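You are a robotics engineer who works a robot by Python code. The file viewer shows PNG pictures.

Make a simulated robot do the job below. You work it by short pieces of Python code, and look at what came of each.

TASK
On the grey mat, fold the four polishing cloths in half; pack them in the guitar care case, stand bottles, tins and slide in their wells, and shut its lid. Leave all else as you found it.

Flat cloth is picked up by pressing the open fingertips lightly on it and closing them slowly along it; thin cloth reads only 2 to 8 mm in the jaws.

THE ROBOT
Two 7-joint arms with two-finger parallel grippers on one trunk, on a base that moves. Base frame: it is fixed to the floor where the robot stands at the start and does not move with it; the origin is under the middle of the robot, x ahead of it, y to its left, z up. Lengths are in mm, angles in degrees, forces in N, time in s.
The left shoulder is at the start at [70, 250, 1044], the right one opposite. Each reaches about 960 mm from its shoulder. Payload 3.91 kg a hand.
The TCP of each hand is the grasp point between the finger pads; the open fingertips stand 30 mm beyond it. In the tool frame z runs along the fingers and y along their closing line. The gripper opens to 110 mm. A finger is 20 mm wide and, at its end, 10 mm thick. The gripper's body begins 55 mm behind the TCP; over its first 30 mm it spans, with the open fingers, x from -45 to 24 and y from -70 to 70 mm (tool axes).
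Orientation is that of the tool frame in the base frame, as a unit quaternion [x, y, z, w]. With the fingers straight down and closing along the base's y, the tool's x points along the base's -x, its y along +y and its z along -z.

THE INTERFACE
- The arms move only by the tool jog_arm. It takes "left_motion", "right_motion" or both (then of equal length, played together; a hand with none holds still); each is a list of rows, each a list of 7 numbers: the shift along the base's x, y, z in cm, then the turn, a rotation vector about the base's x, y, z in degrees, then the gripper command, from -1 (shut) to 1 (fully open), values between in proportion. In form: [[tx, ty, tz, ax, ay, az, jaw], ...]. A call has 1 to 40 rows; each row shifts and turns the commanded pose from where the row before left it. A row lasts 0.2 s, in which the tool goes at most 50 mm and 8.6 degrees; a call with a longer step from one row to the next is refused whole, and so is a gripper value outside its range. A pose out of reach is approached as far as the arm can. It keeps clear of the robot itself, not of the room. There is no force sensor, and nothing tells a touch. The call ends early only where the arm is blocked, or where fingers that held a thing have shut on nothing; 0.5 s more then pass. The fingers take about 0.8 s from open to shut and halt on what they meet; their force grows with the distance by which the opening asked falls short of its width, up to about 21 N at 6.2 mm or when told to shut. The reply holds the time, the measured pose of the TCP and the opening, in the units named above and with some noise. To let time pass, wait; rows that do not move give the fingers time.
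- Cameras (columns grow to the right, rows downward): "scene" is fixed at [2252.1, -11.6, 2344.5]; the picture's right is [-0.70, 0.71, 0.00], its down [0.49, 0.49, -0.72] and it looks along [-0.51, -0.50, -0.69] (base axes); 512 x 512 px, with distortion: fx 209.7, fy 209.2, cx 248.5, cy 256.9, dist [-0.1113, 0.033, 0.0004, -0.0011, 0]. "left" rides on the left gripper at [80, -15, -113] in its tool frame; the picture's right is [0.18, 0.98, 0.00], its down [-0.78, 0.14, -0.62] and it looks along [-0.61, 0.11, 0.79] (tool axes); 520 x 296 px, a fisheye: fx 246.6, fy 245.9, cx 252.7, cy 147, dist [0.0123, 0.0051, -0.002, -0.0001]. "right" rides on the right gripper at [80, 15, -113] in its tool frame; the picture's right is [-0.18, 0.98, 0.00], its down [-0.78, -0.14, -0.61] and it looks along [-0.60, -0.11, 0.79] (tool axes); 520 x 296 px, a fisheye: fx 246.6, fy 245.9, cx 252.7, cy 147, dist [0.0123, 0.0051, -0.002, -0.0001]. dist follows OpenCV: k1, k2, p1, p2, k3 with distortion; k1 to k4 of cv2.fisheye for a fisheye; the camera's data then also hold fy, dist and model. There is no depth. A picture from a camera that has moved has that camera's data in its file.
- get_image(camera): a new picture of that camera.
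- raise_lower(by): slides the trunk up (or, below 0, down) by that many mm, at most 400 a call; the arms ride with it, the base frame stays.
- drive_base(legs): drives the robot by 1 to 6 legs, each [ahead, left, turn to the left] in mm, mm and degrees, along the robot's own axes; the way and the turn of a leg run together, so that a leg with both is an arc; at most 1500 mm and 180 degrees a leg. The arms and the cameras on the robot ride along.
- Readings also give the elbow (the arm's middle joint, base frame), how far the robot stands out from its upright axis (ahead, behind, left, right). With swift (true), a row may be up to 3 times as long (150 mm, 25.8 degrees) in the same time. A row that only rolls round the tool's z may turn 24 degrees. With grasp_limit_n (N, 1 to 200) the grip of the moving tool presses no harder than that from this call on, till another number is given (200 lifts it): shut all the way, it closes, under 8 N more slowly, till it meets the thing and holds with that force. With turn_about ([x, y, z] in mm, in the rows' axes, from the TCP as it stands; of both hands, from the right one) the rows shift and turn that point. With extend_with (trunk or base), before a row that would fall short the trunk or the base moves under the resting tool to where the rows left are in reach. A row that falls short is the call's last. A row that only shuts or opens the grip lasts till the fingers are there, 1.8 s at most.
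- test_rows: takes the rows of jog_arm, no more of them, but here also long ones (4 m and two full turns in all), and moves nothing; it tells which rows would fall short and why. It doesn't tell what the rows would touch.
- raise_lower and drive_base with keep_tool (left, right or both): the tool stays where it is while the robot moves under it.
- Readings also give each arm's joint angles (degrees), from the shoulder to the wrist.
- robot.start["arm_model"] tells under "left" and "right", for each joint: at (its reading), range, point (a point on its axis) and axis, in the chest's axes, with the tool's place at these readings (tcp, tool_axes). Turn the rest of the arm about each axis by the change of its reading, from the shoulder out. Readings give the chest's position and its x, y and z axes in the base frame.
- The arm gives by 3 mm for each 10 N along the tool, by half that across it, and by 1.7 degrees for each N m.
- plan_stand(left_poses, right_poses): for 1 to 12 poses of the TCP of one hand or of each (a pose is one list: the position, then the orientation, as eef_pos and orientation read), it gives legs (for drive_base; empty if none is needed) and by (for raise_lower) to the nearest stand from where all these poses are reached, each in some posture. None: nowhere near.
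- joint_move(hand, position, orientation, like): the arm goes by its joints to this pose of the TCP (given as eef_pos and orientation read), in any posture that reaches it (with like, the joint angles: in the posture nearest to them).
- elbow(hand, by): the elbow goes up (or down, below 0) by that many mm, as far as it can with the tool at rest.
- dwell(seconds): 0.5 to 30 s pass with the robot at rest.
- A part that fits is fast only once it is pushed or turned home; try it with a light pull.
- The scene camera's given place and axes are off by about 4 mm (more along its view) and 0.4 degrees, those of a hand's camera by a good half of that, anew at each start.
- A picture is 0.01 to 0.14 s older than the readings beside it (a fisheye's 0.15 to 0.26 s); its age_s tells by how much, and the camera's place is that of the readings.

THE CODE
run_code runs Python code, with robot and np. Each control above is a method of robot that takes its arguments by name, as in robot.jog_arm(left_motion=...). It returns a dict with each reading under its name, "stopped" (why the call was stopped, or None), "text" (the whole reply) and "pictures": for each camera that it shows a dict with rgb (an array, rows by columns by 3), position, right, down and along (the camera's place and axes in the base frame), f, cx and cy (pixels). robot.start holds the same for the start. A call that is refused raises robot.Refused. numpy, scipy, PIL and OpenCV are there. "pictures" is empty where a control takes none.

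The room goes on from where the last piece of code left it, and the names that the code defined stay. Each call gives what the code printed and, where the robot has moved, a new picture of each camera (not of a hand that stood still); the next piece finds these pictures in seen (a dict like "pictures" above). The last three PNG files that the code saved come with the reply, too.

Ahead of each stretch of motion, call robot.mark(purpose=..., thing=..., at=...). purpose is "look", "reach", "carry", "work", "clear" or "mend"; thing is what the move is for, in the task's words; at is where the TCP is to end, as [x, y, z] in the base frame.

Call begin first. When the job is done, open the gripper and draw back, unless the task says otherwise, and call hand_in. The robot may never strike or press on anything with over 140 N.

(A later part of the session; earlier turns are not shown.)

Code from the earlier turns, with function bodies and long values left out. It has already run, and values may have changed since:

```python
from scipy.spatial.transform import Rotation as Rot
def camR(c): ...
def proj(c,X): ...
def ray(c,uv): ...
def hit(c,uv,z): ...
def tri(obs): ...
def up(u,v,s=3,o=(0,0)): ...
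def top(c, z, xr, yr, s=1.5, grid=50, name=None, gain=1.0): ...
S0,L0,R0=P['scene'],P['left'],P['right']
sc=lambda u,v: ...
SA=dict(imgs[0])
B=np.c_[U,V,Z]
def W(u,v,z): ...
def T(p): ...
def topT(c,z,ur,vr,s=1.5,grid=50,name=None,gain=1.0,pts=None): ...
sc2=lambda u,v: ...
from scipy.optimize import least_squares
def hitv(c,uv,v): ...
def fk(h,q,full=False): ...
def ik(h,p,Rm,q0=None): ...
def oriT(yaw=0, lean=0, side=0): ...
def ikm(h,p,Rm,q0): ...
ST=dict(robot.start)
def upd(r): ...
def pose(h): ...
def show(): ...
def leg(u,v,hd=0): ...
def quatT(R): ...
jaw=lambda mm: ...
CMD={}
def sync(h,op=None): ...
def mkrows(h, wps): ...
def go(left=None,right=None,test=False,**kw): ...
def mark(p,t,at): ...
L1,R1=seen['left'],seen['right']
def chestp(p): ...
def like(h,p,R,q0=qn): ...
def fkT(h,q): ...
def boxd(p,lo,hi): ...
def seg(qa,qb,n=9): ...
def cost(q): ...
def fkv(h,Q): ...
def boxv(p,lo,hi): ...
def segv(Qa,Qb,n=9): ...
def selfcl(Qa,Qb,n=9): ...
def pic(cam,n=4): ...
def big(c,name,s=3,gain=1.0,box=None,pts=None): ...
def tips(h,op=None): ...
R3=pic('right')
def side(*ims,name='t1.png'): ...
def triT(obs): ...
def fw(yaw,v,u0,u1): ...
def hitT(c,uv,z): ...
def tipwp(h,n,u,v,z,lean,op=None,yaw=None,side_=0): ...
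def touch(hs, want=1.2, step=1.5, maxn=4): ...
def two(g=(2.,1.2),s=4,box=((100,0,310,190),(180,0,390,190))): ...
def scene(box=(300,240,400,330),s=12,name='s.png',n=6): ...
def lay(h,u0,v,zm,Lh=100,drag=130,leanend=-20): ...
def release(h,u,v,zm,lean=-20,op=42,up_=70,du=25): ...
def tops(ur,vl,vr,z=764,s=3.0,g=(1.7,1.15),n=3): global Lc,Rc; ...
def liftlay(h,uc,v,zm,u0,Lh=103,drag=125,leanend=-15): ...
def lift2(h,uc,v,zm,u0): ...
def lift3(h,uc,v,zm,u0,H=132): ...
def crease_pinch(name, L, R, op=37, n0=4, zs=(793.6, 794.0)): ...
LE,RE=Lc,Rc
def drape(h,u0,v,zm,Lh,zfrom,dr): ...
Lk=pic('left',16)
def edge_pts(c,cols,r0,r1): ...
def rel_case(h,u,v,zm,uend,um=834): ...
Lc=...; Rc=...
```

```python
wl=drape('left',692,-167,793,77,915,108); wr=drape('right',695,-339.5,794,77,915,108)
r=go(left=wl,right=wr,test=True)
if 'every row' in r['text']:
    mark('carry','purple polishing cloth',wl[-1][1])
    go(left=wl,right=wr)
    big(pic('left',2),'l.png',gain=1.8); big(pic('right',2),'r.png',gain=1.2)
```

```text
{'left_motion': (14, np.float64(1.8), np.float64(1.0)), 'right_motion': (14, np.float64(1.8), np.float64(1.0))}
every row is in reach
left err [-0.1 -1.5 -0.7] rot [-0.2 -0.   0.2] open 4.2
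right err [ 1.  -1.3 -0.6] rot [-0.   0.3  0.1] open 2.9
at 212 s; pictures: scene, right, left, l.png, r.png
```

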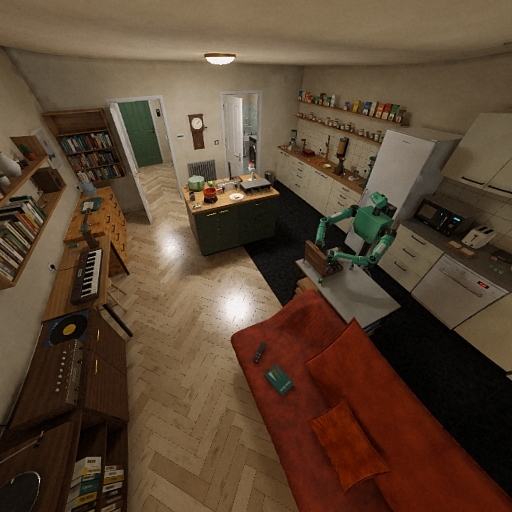

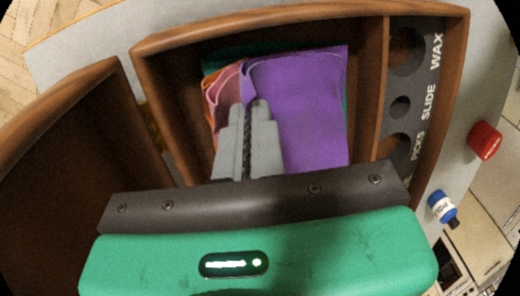

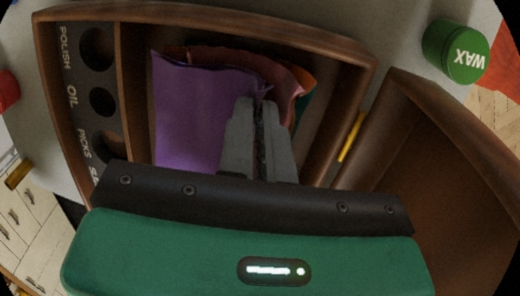

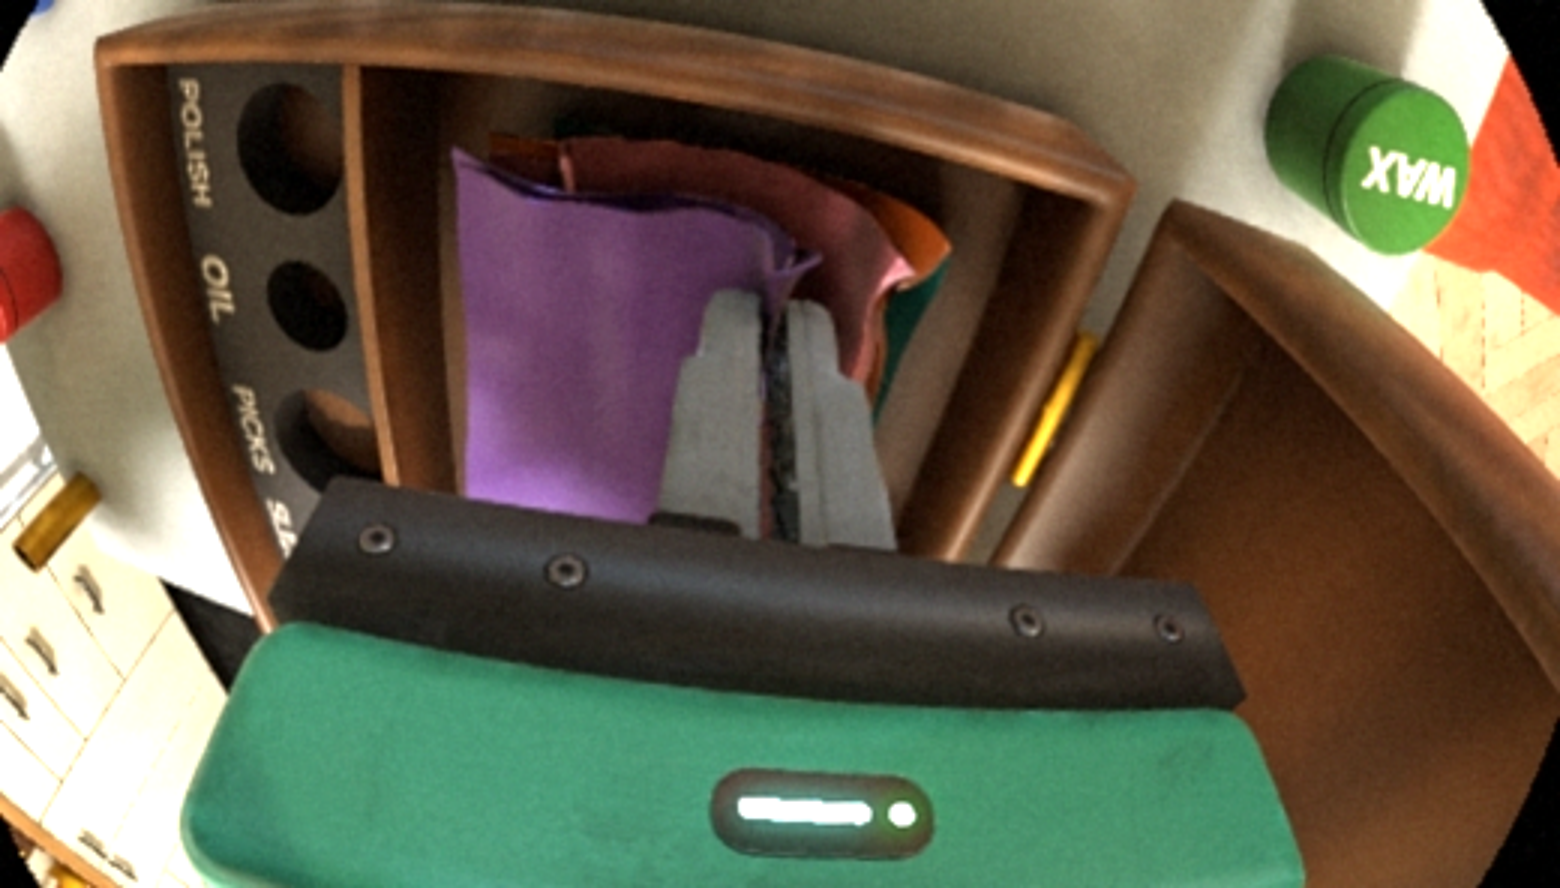

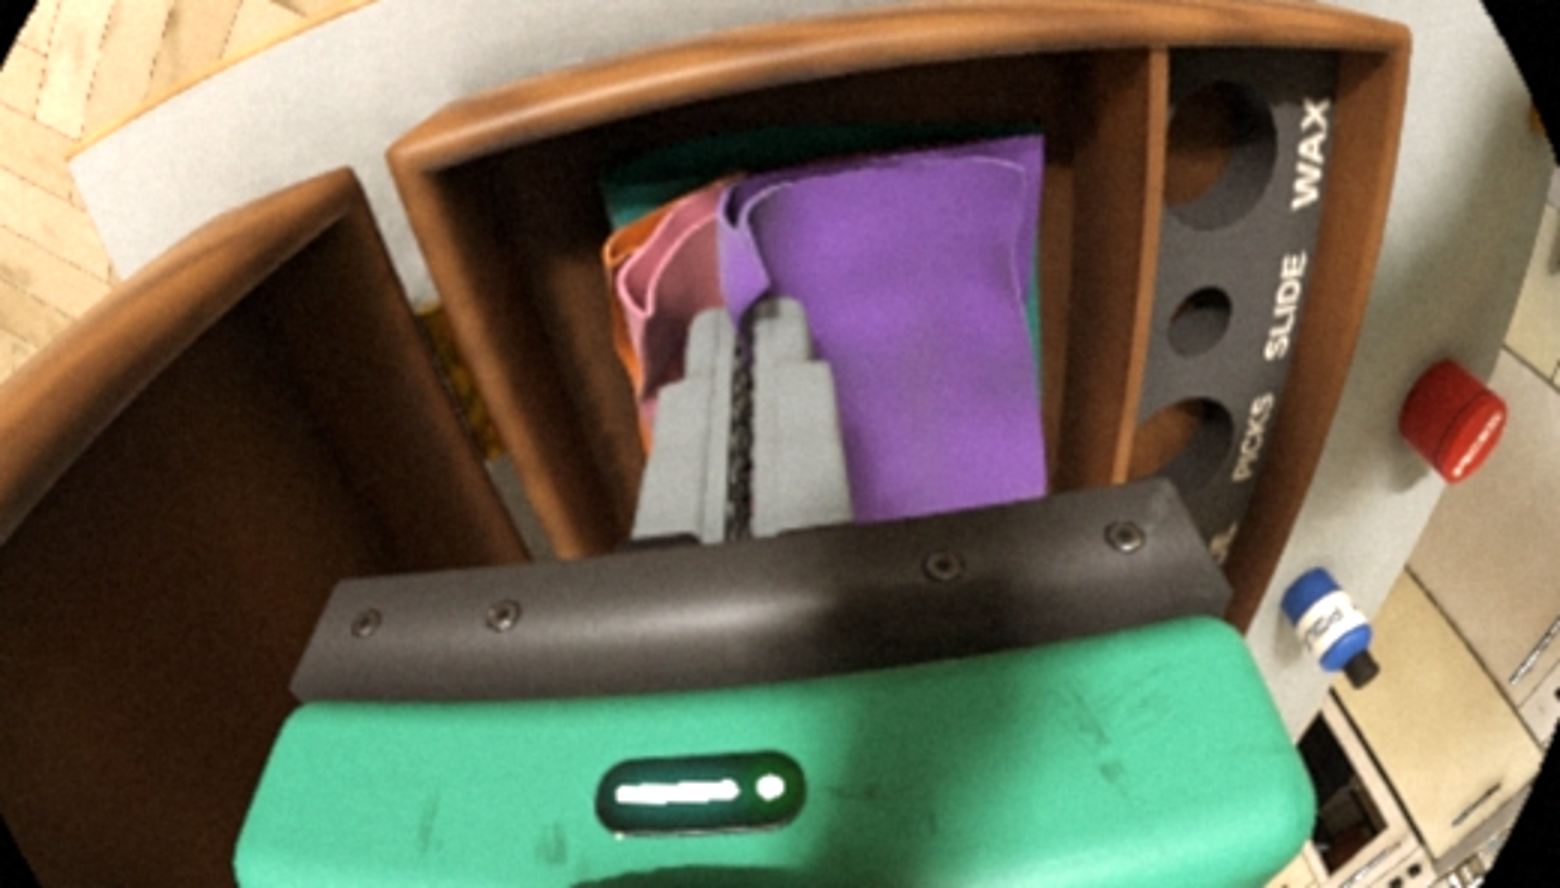

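```python
def rel_case2(h,u,v,zm,uend,um):
    return [tipwp(h,3,u+10,v,zm+19,-5,26),tipwp(h,4,um,v,zm+33,0,26),tipwp(h,2,um-4,v,zm+62,0,30),tipwp(h,5,uend,v,880,0,45)]
wl=rel_case2('left',800,-167,794,745,834); wr=rel_case2('right',803,-339.5,795,749,837)
mark('clear','purple polishing cloth',wl[-1][1])
go(left=wl,right=wr); show()
tops((680,890),(-330,-90),(-420,-180),z=797,s=3.2,g=(1.9,1.2))
big(Lc,'l.png',gain=1.8); big(Rc,'r.png',gain=1.2);
```

```text
left err [ 0.4 -1.5  0.3] rot [ 0.1 -0.1  0.2] open 45.1
right err [ 0.5 -2.2 -0.6] rot [ 0.1 -0.2  0. ] open 44.8
left [ 745.4 -168.5  910.3] z [ 0.001  0.002 -1.   ] x [-0.  1.  0.] open 45.1 q [78, 30, -76, 87, -101, 98, 145] elb [ 513.   120.6 1059.1]
right [ 749.5 -341.7  909.4] z [ 0.004  0.002 -1.   ] x [ 0. -1. -0.] open 44.8 q [81, 16, -80, 78, -100, 96, 150] elb [ 545.6 -653.9 1067.9]
base [  90.8 -313. ] -0.4 chest z 1124.5 t 215.1
at 215 s; pictures: scene, right, left, t1.png, l.png, r.png
```

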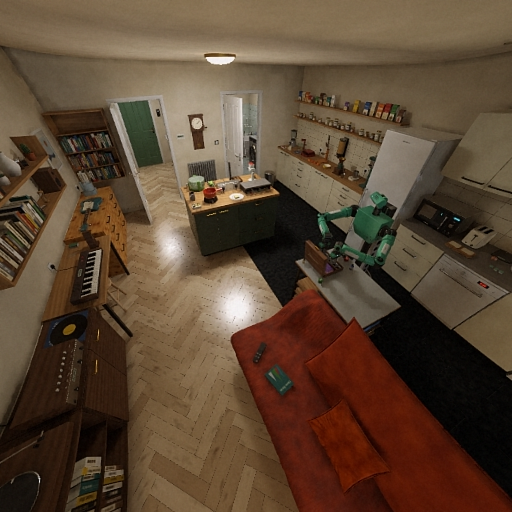

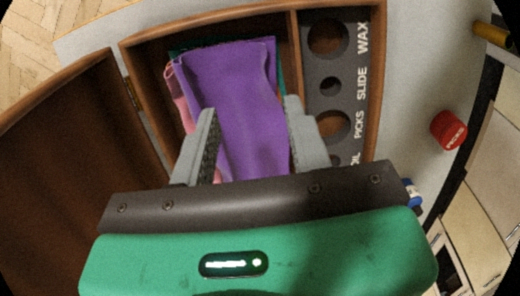

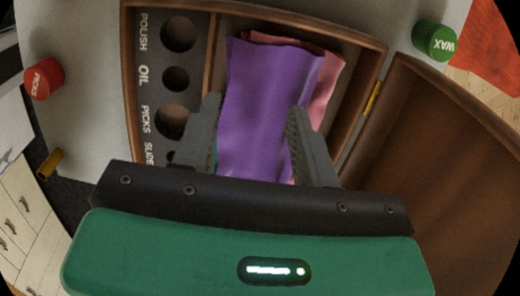

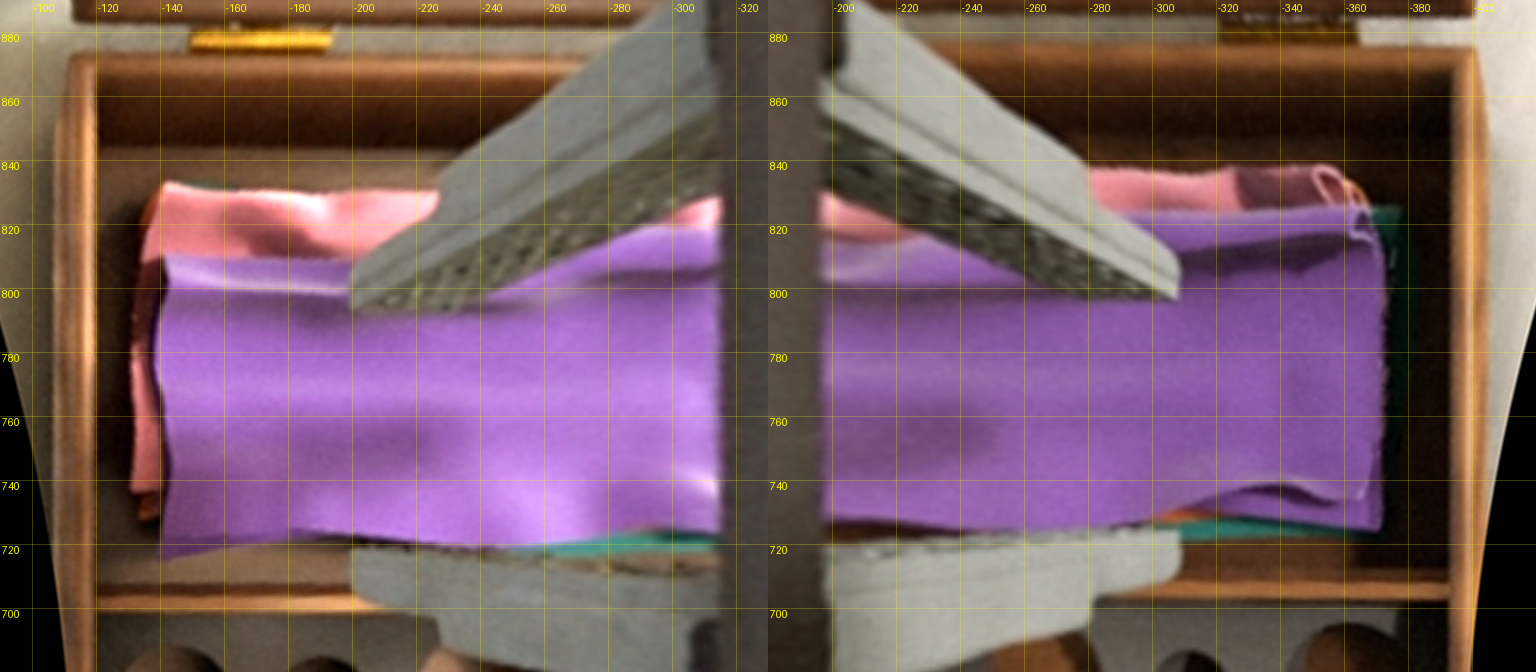

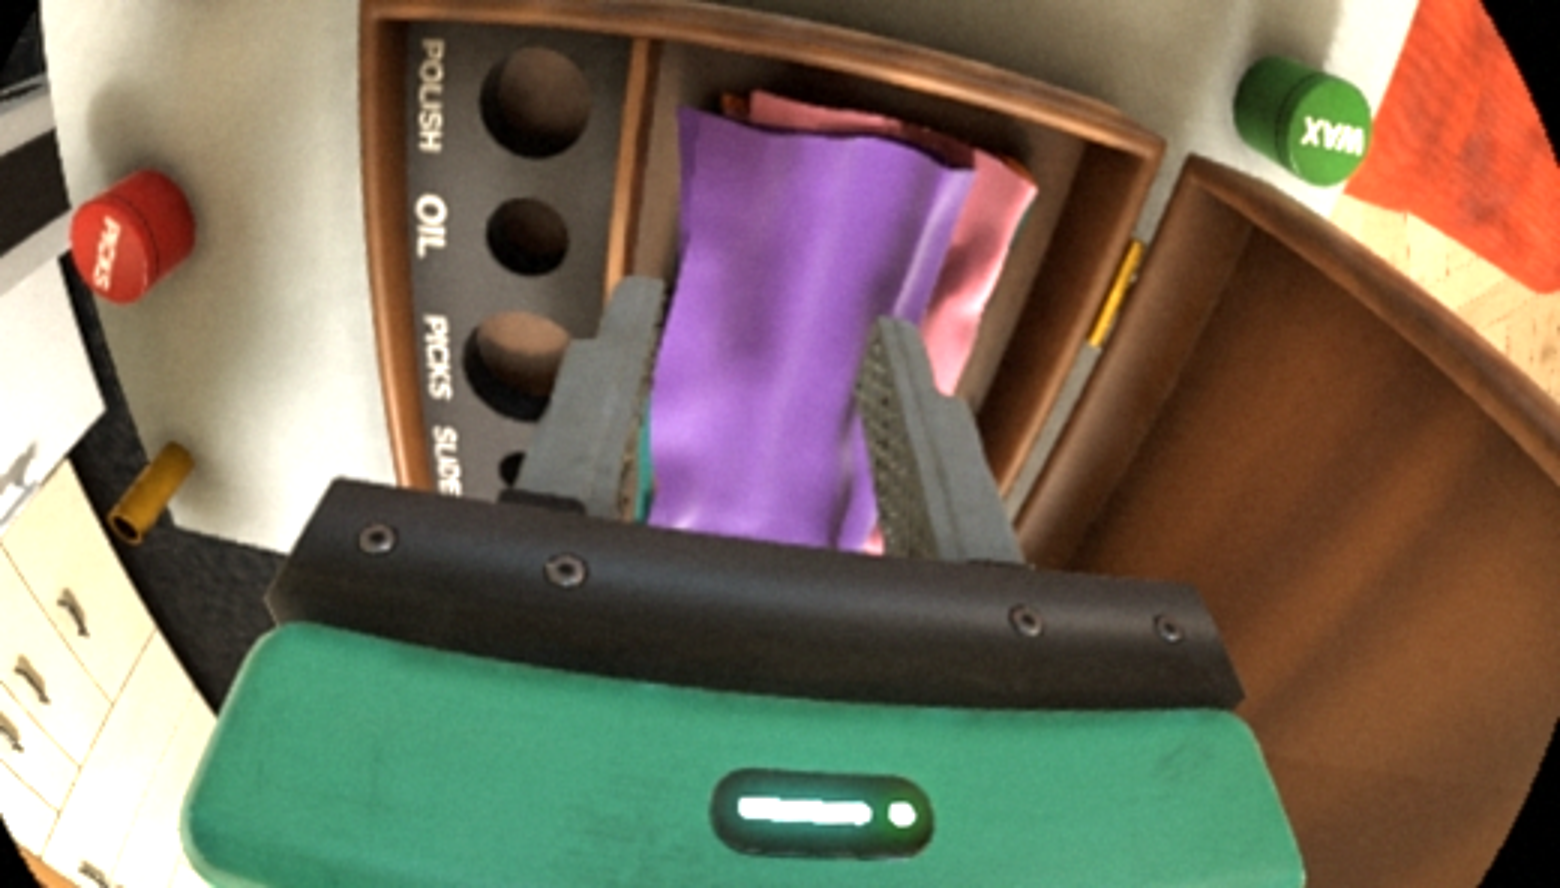

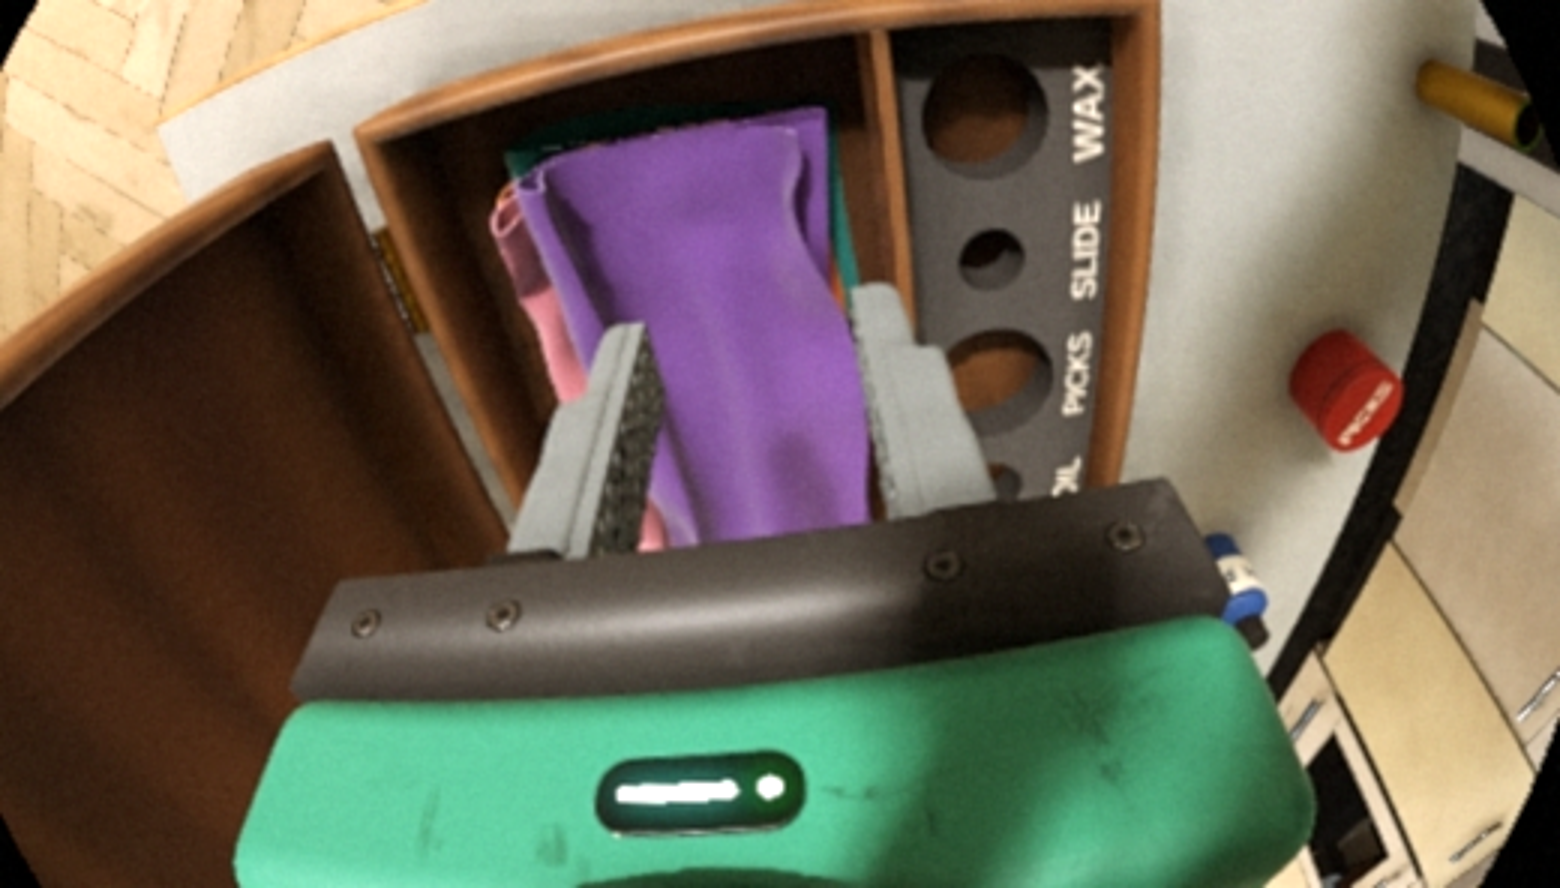

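```python
LF=pic('left',10); RF=pic('right',10)
side(topT(LF,783,(610,720),(-340,-100),s=3.4,gain=2.2,grid=20),topT(RF,783,(610,720),(-410,-170),s=3.4,gain=1.6,grid=20),name='t0.png')
print('wax',triT([(LF,up(1333,133)),(R3,up(70,232))]))
print('picks',triT([(LF,up(112,252)),(L1,up(258,125))]),triT([(LF,up(112,252)),(RF,up(1366,413))]))
print('slide top',triT([(LF,up(126,524)),(RF,up(1527,127))]))
print('ridge',triT([(LF,up(1035,180)),(LE,up(998,155))]))
big(L1,'l.png',s=6,gain=1.5,box=(0,0,220,110))
topT(SA,790,(860,1010),(-470,-300),s=6,gain=1.8,grid=20,name='t1.png');
```

```text
wax (array([929.1, -85. , 810.7]), [1.0, 0.8])
picks (array([ 475. , -213.5,  795.4]), [0.7, 0.6]) (array([ 475.1, -212.9,  794.2]), [0.4, 0.3])
slide top (array([ 438.1, -364.4,  814.2]), [0.5, 0.7])
ridge (array([ 839.3, -146.4,  777. ]), [3.0, 3.1])
at 215 s; pictures: t0.png, l.png, t1.png
```

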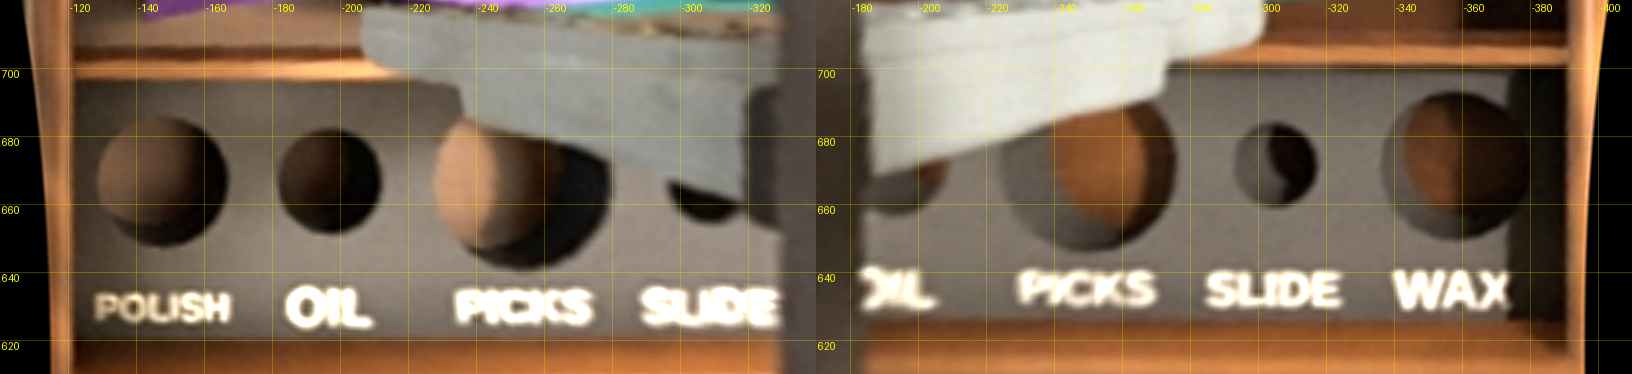

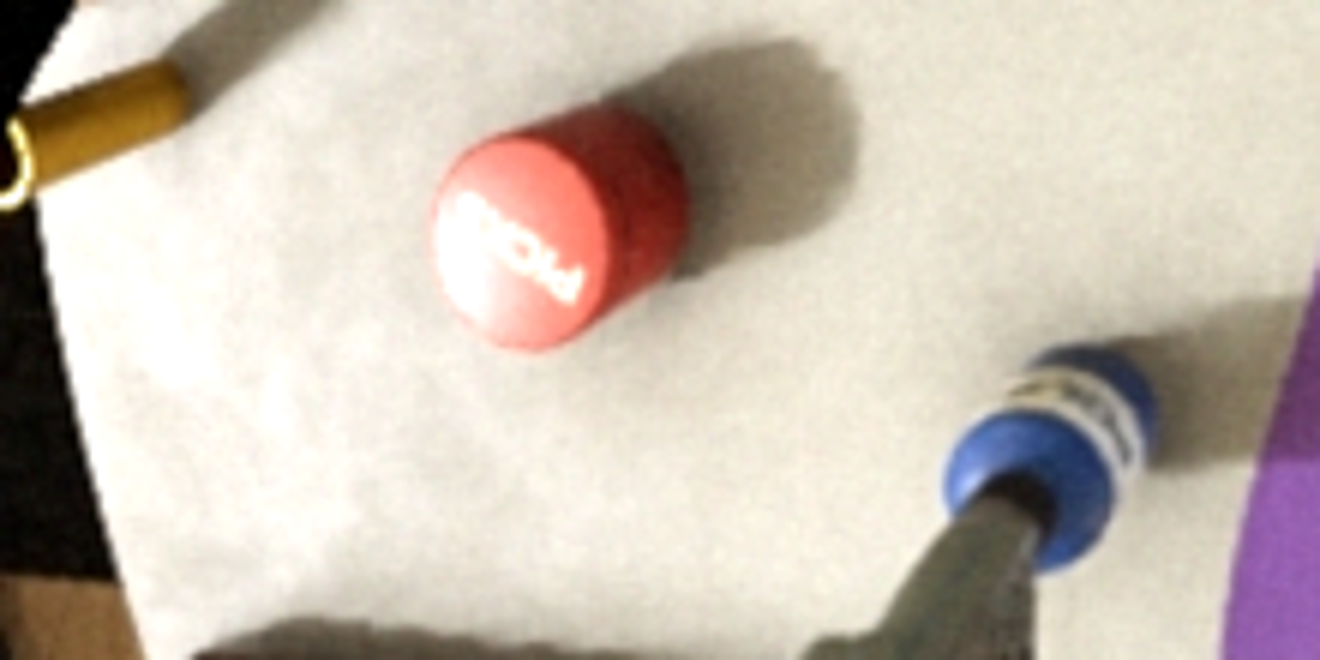

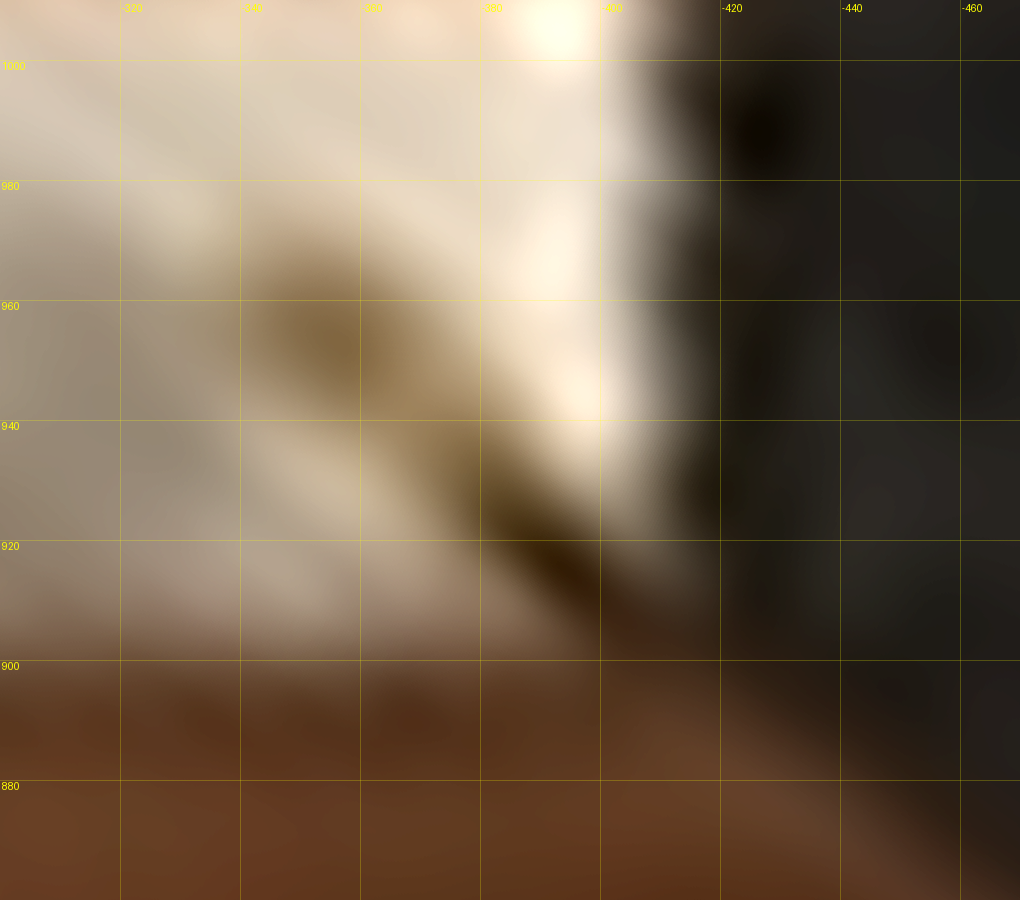

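```python
for uv in [(165,535),(120,660),(50,815)]: print('L0 lid',hitv(L0,up(*uv),-112))
for uv in [(1192,160),(1560,450)]: print('LF',hitv(LF,up(*uv),-109))
for uv in [(405,1168-1000),]: pass
print('Lk',[hitv(Lk,np.array(uv),-109) for uv in [(388,150),(415,151),(505,262)]])
big(Lk,'l.png',gain=2.0)
cam={'position':np.array([80,-15,-113.]),'right':np.array([.18,.98,0]),'down':np.array([-.78,.14,-.62]),'along':np.array([-.61,.11,.79]),**{k:LF[k] for k in ('f','fy','cx','cy','dist','model')}}
for nm,uv,z in [('rail',(340,480),-55),('rail',(1195,583),-55),('green',(290,625),-85),('green',(1240,712),-85),('green',(290,625),-75),('green',(1240,712),-75)]: print(nm,hit(cam,up(*uv),z).round())
```

```text
L0 lid [ 883.7 -112.   806.5]
L0 lid [ 938.8 -112.   885. ]
L0 lid [ 953.5 -112.  1006.1]
LF [ 850.9 -109.   847.6]
LF [ 862.6 -109.   968.9]
Lk [array([ 867.9, -109. ,  819.8]), array([ 906.8, -109. ,  813.1]), array([ 944.1, -109. ,  941.1])]
rail [ 21. -54. -55.]
rail [ 22.  56. -55.]
green [ 35. -42. -85.]
green [ 35.  37. -85.]
green [ 19. -51. -75.]
green [ 19.  56. -75.]
at 215 s; pictures: l.png
```

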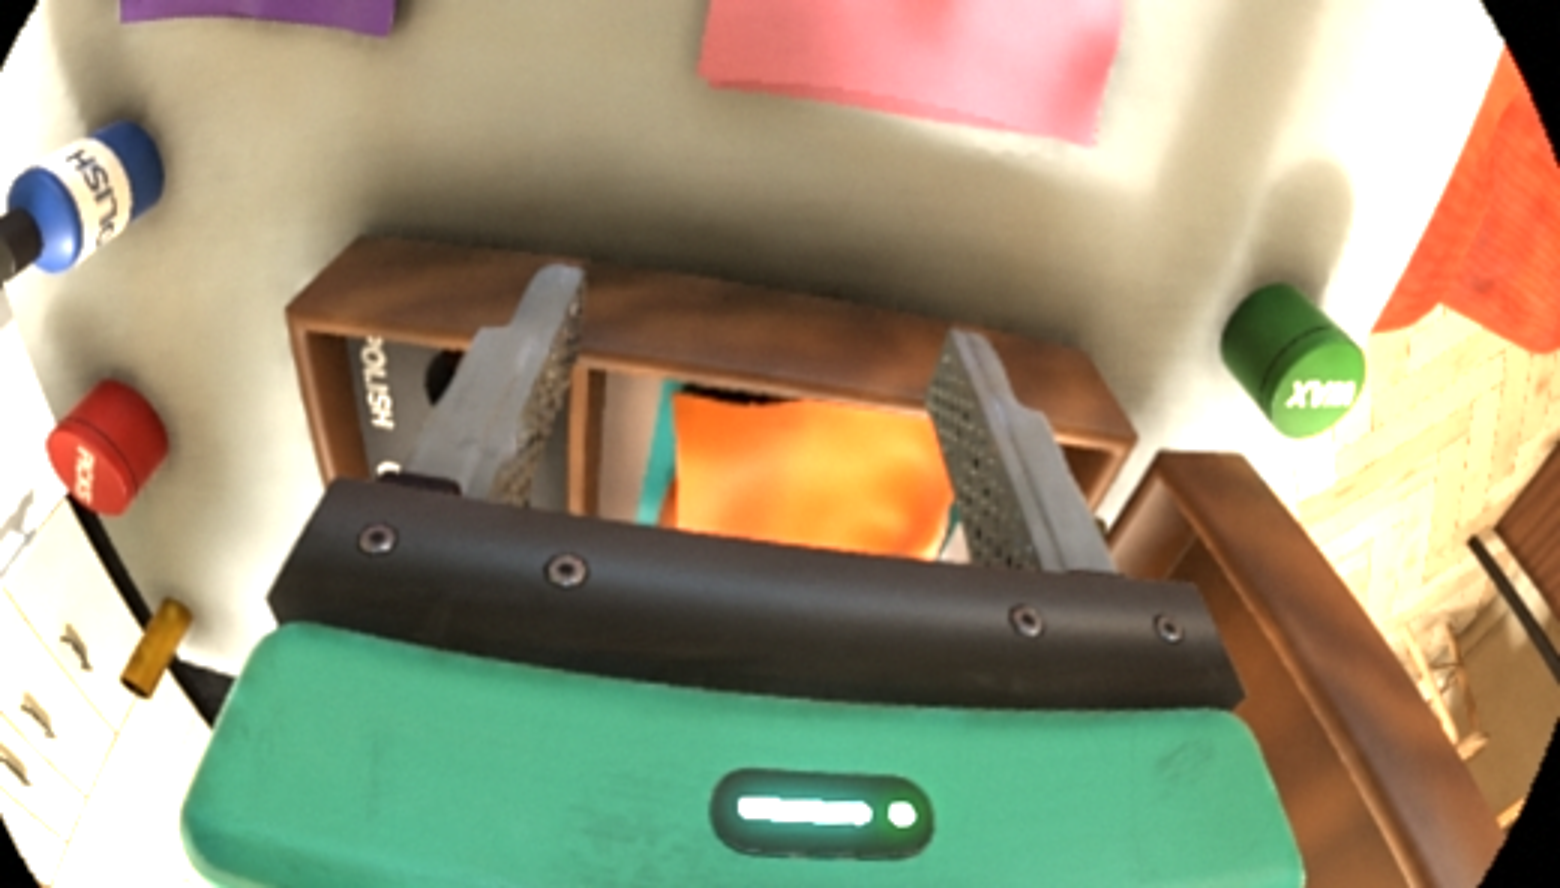

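```python
def oriA(az,l,camdown=True):
    az,l=np.radians([az,l]); z=np.array([np.sin(l)*np.cos(az),np.sin(l)*np.sin(az),-np.cos(l)]); x=np.array([np.cos(l)*np.cos(az),np.cos(l)*np.sin(az),np.sin(l)])*(-1 if camdown else 1)
    return np.c_[x,np.cross(z,x),z]
def boxpts(lo,hi,n=5):
    g=np.meshgrid(*[np.linspace(a,b,n) for a,b in zip(lo,hi)]); return np.c_[g[0].ravel(),g[1].ravel(),g[2].ravel()]
def handpts(h,op):
    o=op/2; s=-15 if h=='left' else 15; d={}
    d['tip']=np.r_[boxpts((-10,o,8),(10,o+10,30),3),boxpts((-10,-o-10,8),(10,-o,30),3)]
    d['finger']=np.r_[boxpts((-10,o,-25),(10,o+17,8),4),boxpts((-10,-o-17,-25),(10,-o,8),4),boxpts((-12,o,-55),(12,o+22,-25),3),boxpts((-12,-o-22,-55),(12,-o,-25),3)]
    w=max(57,o+15); d['body']=np.r_[boxpts((-45,-w,-85),(24,w,-55),7),boxpts((-45,-54,-135),(36,54,-85),6)]
    d['cam']=boxpts((36,s-25,-145),(105,s+25,-95)); d['wrist']=boxpts((-42,-42,-235),(42,42,-135))
    return d
HG=np.array([871.,0,809])
def lidd(p,ang):
    a=np.radians(ang); e=np.array([-np.cos(a),0,np.sin(a)]); n=np.array([np.sin(a),0,np.cos(a)])
    q=np.c_[(p-HG)@e,p[:,1],(p-HG)@n]; return boxv(q,(4,-400,0),(256,-108,40))
def clear(h,p,R,op,extra={}):
    out={}
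    for k,x in handpts(h,op).items():
        P_=x@R.T+p
        out[k]=(int(min(lidd(P_,a).min() for a in (101,105))),int(boxv(P_,(616,-400,760),(867,-108,809)).min()),int(P_[:,2].min()))
    return out
WAX=np.array([936,-86.,786])
for az,l in [(-90,30),(-75,32),(-70,35),(-60,40),(-50,45)]:
    R=oriA(az,l); p=WAX+R[:,2]*6-R[:,2]*30
    print(az,l,clear('left',p,R,56),like('left',p,R,ST['left_joint angles']))
R=oriA(-45,35); print(like('left',np.array([667,-361,794.])-R[:,2]*24,R,ST['left_joint angles']))
for nm,h,p in [('picks','left',(475,-213,810)),('polish','left',(519,-92,830)),('slide','right',(438,-364,825))]:
    for yaw in (180,-135,-90) if h=='left' else (180,135,90): print(nm,yaw,like(h,p,oriT(yaw),[75,35,-90,110,-90,90,90]))
```

```text
-90 30 {'tip': (17, 32, 775), 'finger': (21, 32, 794), 'body': (22, 71, 842), 'cam': (112, 131, 836), 'wrist': (65, 152, 902)} ([78, 9, -66, 6, -84, 81, 82], 15.8, 3)
-75 32 {'tip': (11, 34, 775), 'finger': (10, 27, 794), 'body': (11, 63, 840), 'cam': (102, 117, 831), 'wrist': (59, 144, 898)} ([74, 17, -70, 23, -78, 73, 103], 0.0, 21)
-70 35 {'tip': (9, 34, 775), 'finger': (7, 27, 793), 'body': (11, 60, 836), 'cam': (101, 113, 823), 'wrist': (63, 142, 892)} ([71, 21, -66, 32, -81, 69, 110], 0.0, 29)
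-60 40 {'tip': (5, 32, 774), 'finger': (2, 25, 791), 'body': (9, 53, 831), 'cam': (96, 102, 809), 'wrist': (68, 133, 880)} ([66, 26, -61, 44, -85, 61, 124], 0.0, 41)
-50 45 {'tip': (0, 30, 774), 'finger': (0, 21, 790), 'body': (7, 42, 824), 'cam': (90, 87, 795), 'wrist': (72, 118, 868)} ([61, 30, -57, 54, -91, 52, 137], 0.0, 35)
([22, -3, -29, 106, -163, 92, 171], 9.6, 1)
picks 180 ([84, 34, -107, 129, -107, 78, 98], 0.0, 14)
picks -135 ([81, 35, -103, 129, -108, 81, 142], 0.0, 14)
picks -90 ([41, 30, -61, 129, -125, 114, 171], 0.0, 1)
polish 180 ([86, 55, -104, 129, -103, 78, 76], 0.0, 15)
polish -135 ([86, 55, -104, 129, -103, 78, 121], 0.0, 15)
polish -90 ([54, 53, -67, 129, -111, 97, 160], 0.0, 11)
slide 180 ([87, 25, -108, 131, -105, 78, 108], 0.0, 12)
slide 135 ([77, 27, -98, 131, -108, 87, 150], 0.0, 12)
slide 90 ([38, 25, -62, 130, -127, 114, 171], 31.2, 1)
at 215 s; pictures: none, as the robot has not moved
```

```python
RWX=oriA(-80,33); G=np.array([936,-86.,789])-RWX[:,2]*24
pre=G-RWX[:,2]*55
wl=[(5,(780,-70,915),oriA(-85,16),56),(5,(880,-25,890),RWX,56),(4,pre,RWX,56)]
wr=[(14,(438,-364,895),oriT(180),45)]
r=go(left=wl+[(4,G,RWX,56)],right=wr,test=True)
print(pre,G,clear('left',pre,RWX,56),clear('left',G,RWX,56))
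```

```text
{'left_motion': (18, np.float64(2.7), np.float64(3.5)), 'right_motion': (18, np.float64(3.3), np.float64(6.4))}
every row is in reach
[928.5285295  -43.6271852  855.25497487] [933.73018618 -73.12724614 809.12809363] {'tip': (33, 51, 824), 'finger': (44, 65, 843), 'body': (50, 123, 888), 'cam': (139, 174, 877), 'wrist': (98, 204, 945)} {'tip': (11, 33, 778), 'finger': (14, 28, 796), 'body': (18, 69, 842), 'cam': (108, 124, 831), 'wrist': (66, 150, 899)}
at 215 s; pictures: scene
```

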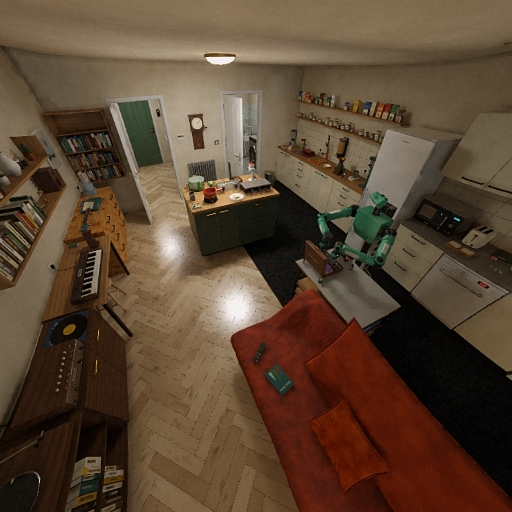

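```python
def pathclear(h,wps):
    rows,_=mkrows(h,wps); p,R=CMD[h][0].copy(),CMD[h][1].copy(); out=[]
    for r_ in rows:
        p=p+np.array(r_[:3])@B*10; R=Rot.from_rotvec(np.radians(np.array(r_[3:6])@B)).as_matrix()@R
        c=clear(h,p,R,(r_[6]+1)*55); out.append(np.min(list(c.values()),0))
    return np.array(out).min(0)
pc=pathclear('left',wl); print(pc)
if pc[0]>12:
    mark('reach','wax tin',G)
    go(left=wl,right=wr); show()
    Lx=pic('left',6); Rx=pic('right',6); big(Lx,'l.png',gain=1.5,pts=tips('left')); big(Rx,'r.png',gain=1.1,pts=tips('right'))
```

```text
[ 33  51 824]
left err [-0.8 -1.  -0.5] rot [ 0.2  0.2 -0. ] open 57.3
right err [-0.4 -1.3 -0.1] rot [-0.2  0.1 -0. ] open 44.8
left [927.7 -44.6 854.8] z [ 0.091 -0.534 -0.841] x [-0.15  0.83 -0.54] open 57.3 q [76, 20, -62, 26, -84, 81, 100] elb [ 536.    58.9 1041. ]
right [ 437.6 -365.3  894.9] z [-0.001 -0.004 -1.   ] x [ 1. -0. -0.] open 44.8 q [78, 26, -86, 134, -99, 97, 106] elb [ 517.7 -723.8 1048.8]
base [  90.8 -313. ] -0.4 chest z 1124.7 t 219.0
at 219 s; pictures: scene, right, left, l.png, r.png
```

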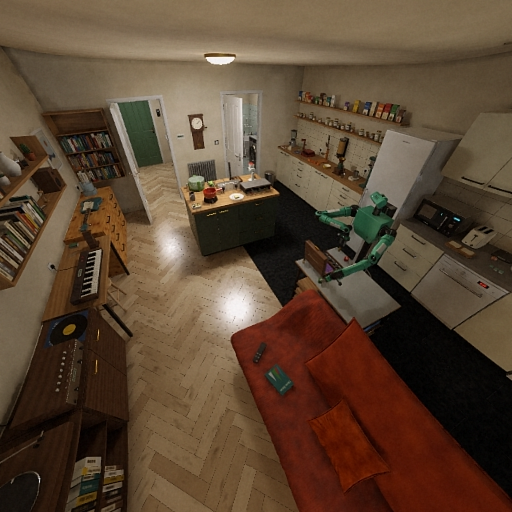

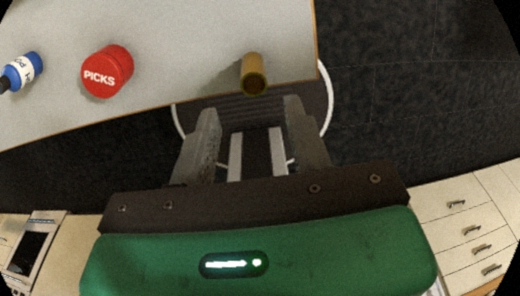

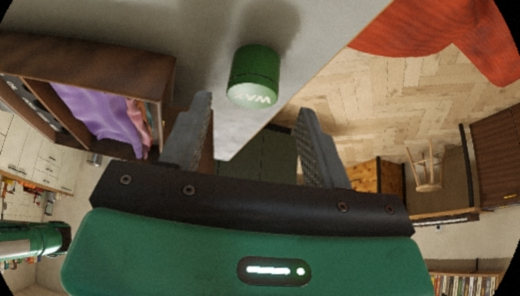

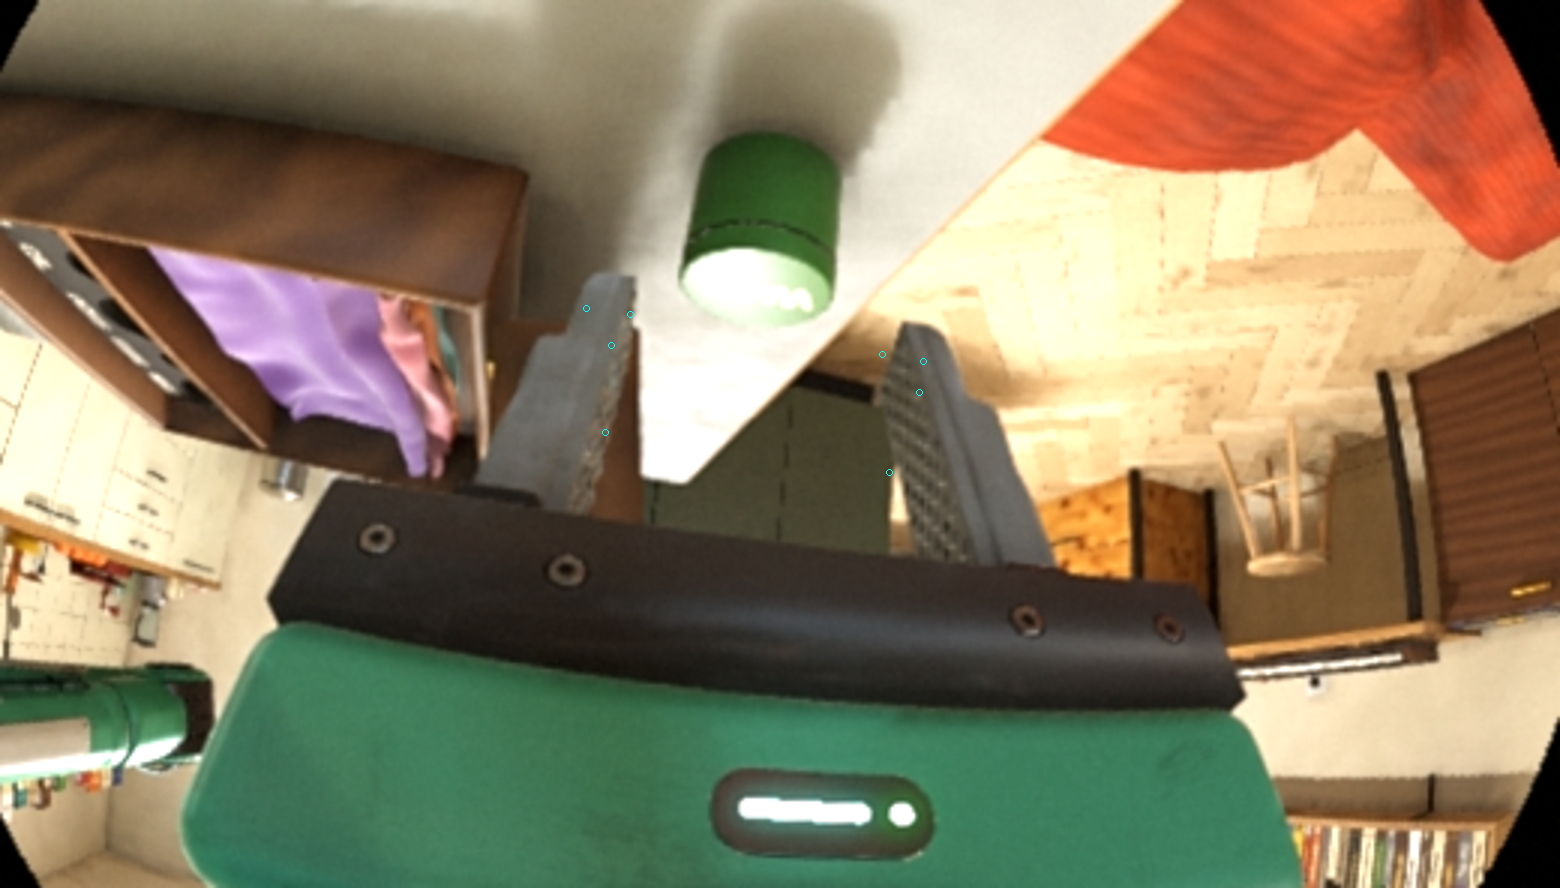

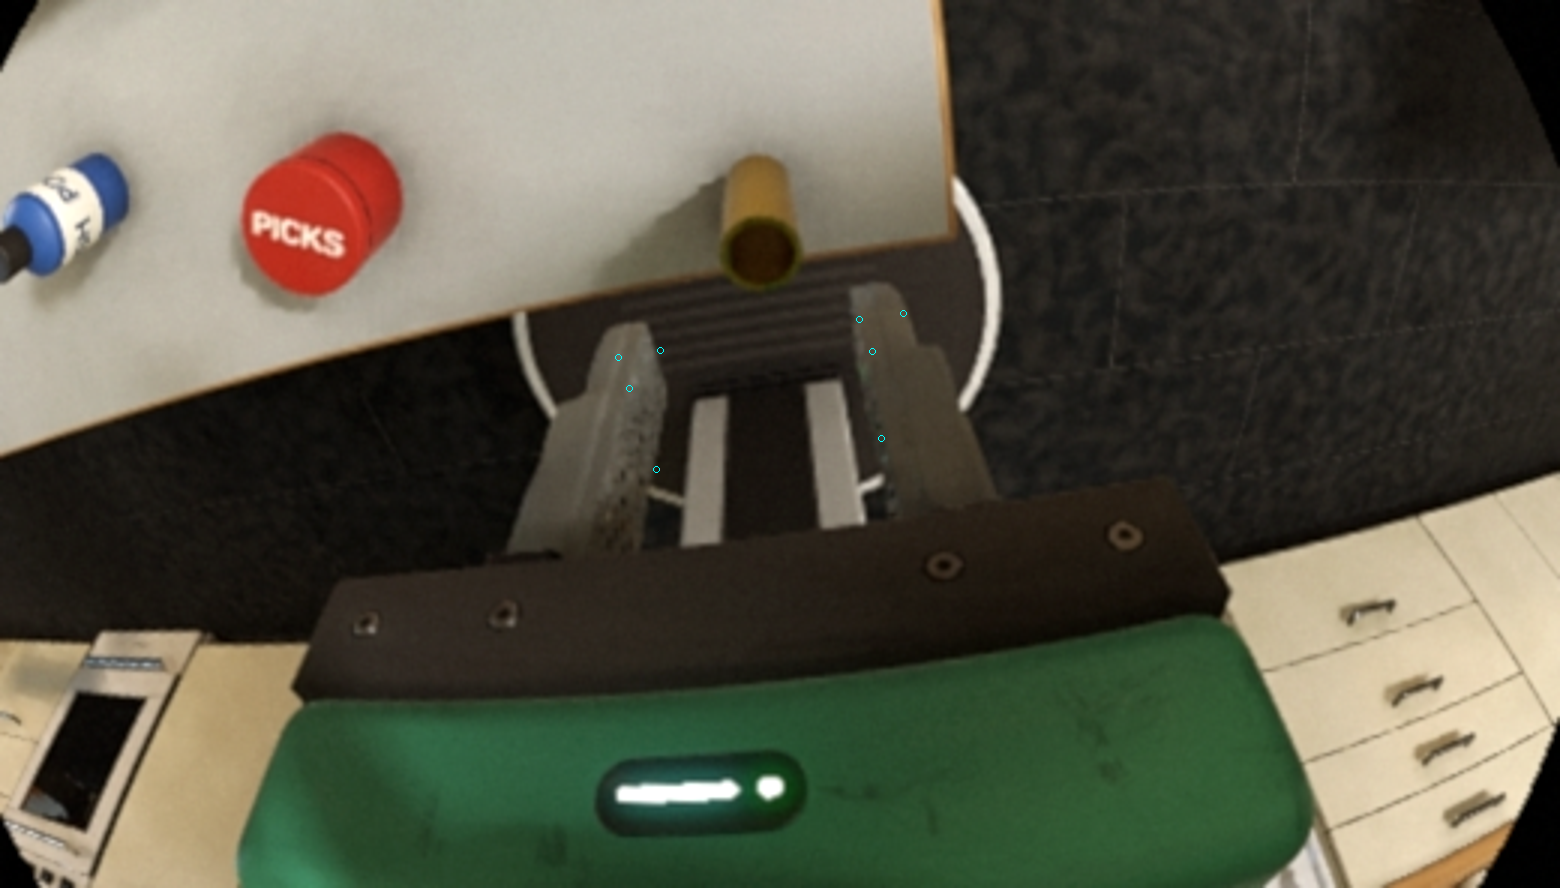

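```python
def circ(u,v,z,r,n=24): return [(u+r*np.cos(a),v+r*np.sin(a),z) for a in np.linspace(0,2*np.pi,n,endpoint=False)]
def rayT(c,uv): return np.array(c['position'])@B, ray(c,uv)@B
def fitcyl(views,x0,fix={}):
    # views: list of (cam, top pts, bottom pts, side pts); x = u,v,r,ztop,zbot
    names=['u','v','r','zt','zb']; free=[i for i,n in enumerate(names) if n not in fix]
    def full(y):
        x=np.array(x0,float); x[free]=y
        for n,val in fix.items(): x[names.index(n)]=val
        return x
    def f(y):
        u,v,r,zt,zb=full(y); res=[]
        for c,tp,bt,sd in views:
            for pts,z in ((tp,zt),(bt,zb)):
                for uv in pts:
                    o,w=rayT(c,uv); q=o+w*(z-o[2])/w[2]; n=np.array([q[0]-u,q[1]-v,0]); d=np.linalg.norm(n); n/=d
                    t=np.array([-n[1],n[0],0]); m=np.cross(w,t); m/=np.linalg.norm(m); res.append((d-r)*abs(m@n))
            for uv in sd:
                o,w=rayT(c,uv); res.append(abs((u-o[0])*w[1]-(v-o[1])*w[0])/np.hypot(w[0],w[1])-r)
        return res
    s=least_squares(f,np.array(x0,float)[free]); return full(s.x).round(1),np.abs(s.fun).max().round(2)
big(Lx,'l.png',s=9,gain=1.0,box=(190,30,310,180),pts=[(935,-370,z) for z in (762,780,800,826)]+[(1003,-433,762),(908,-400,809)])
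big(Rx,'r.png',s=12,gain=1.4,box=(225,40,285,110));
```

```text
at 219 s; pictures: l.png, r.png
```

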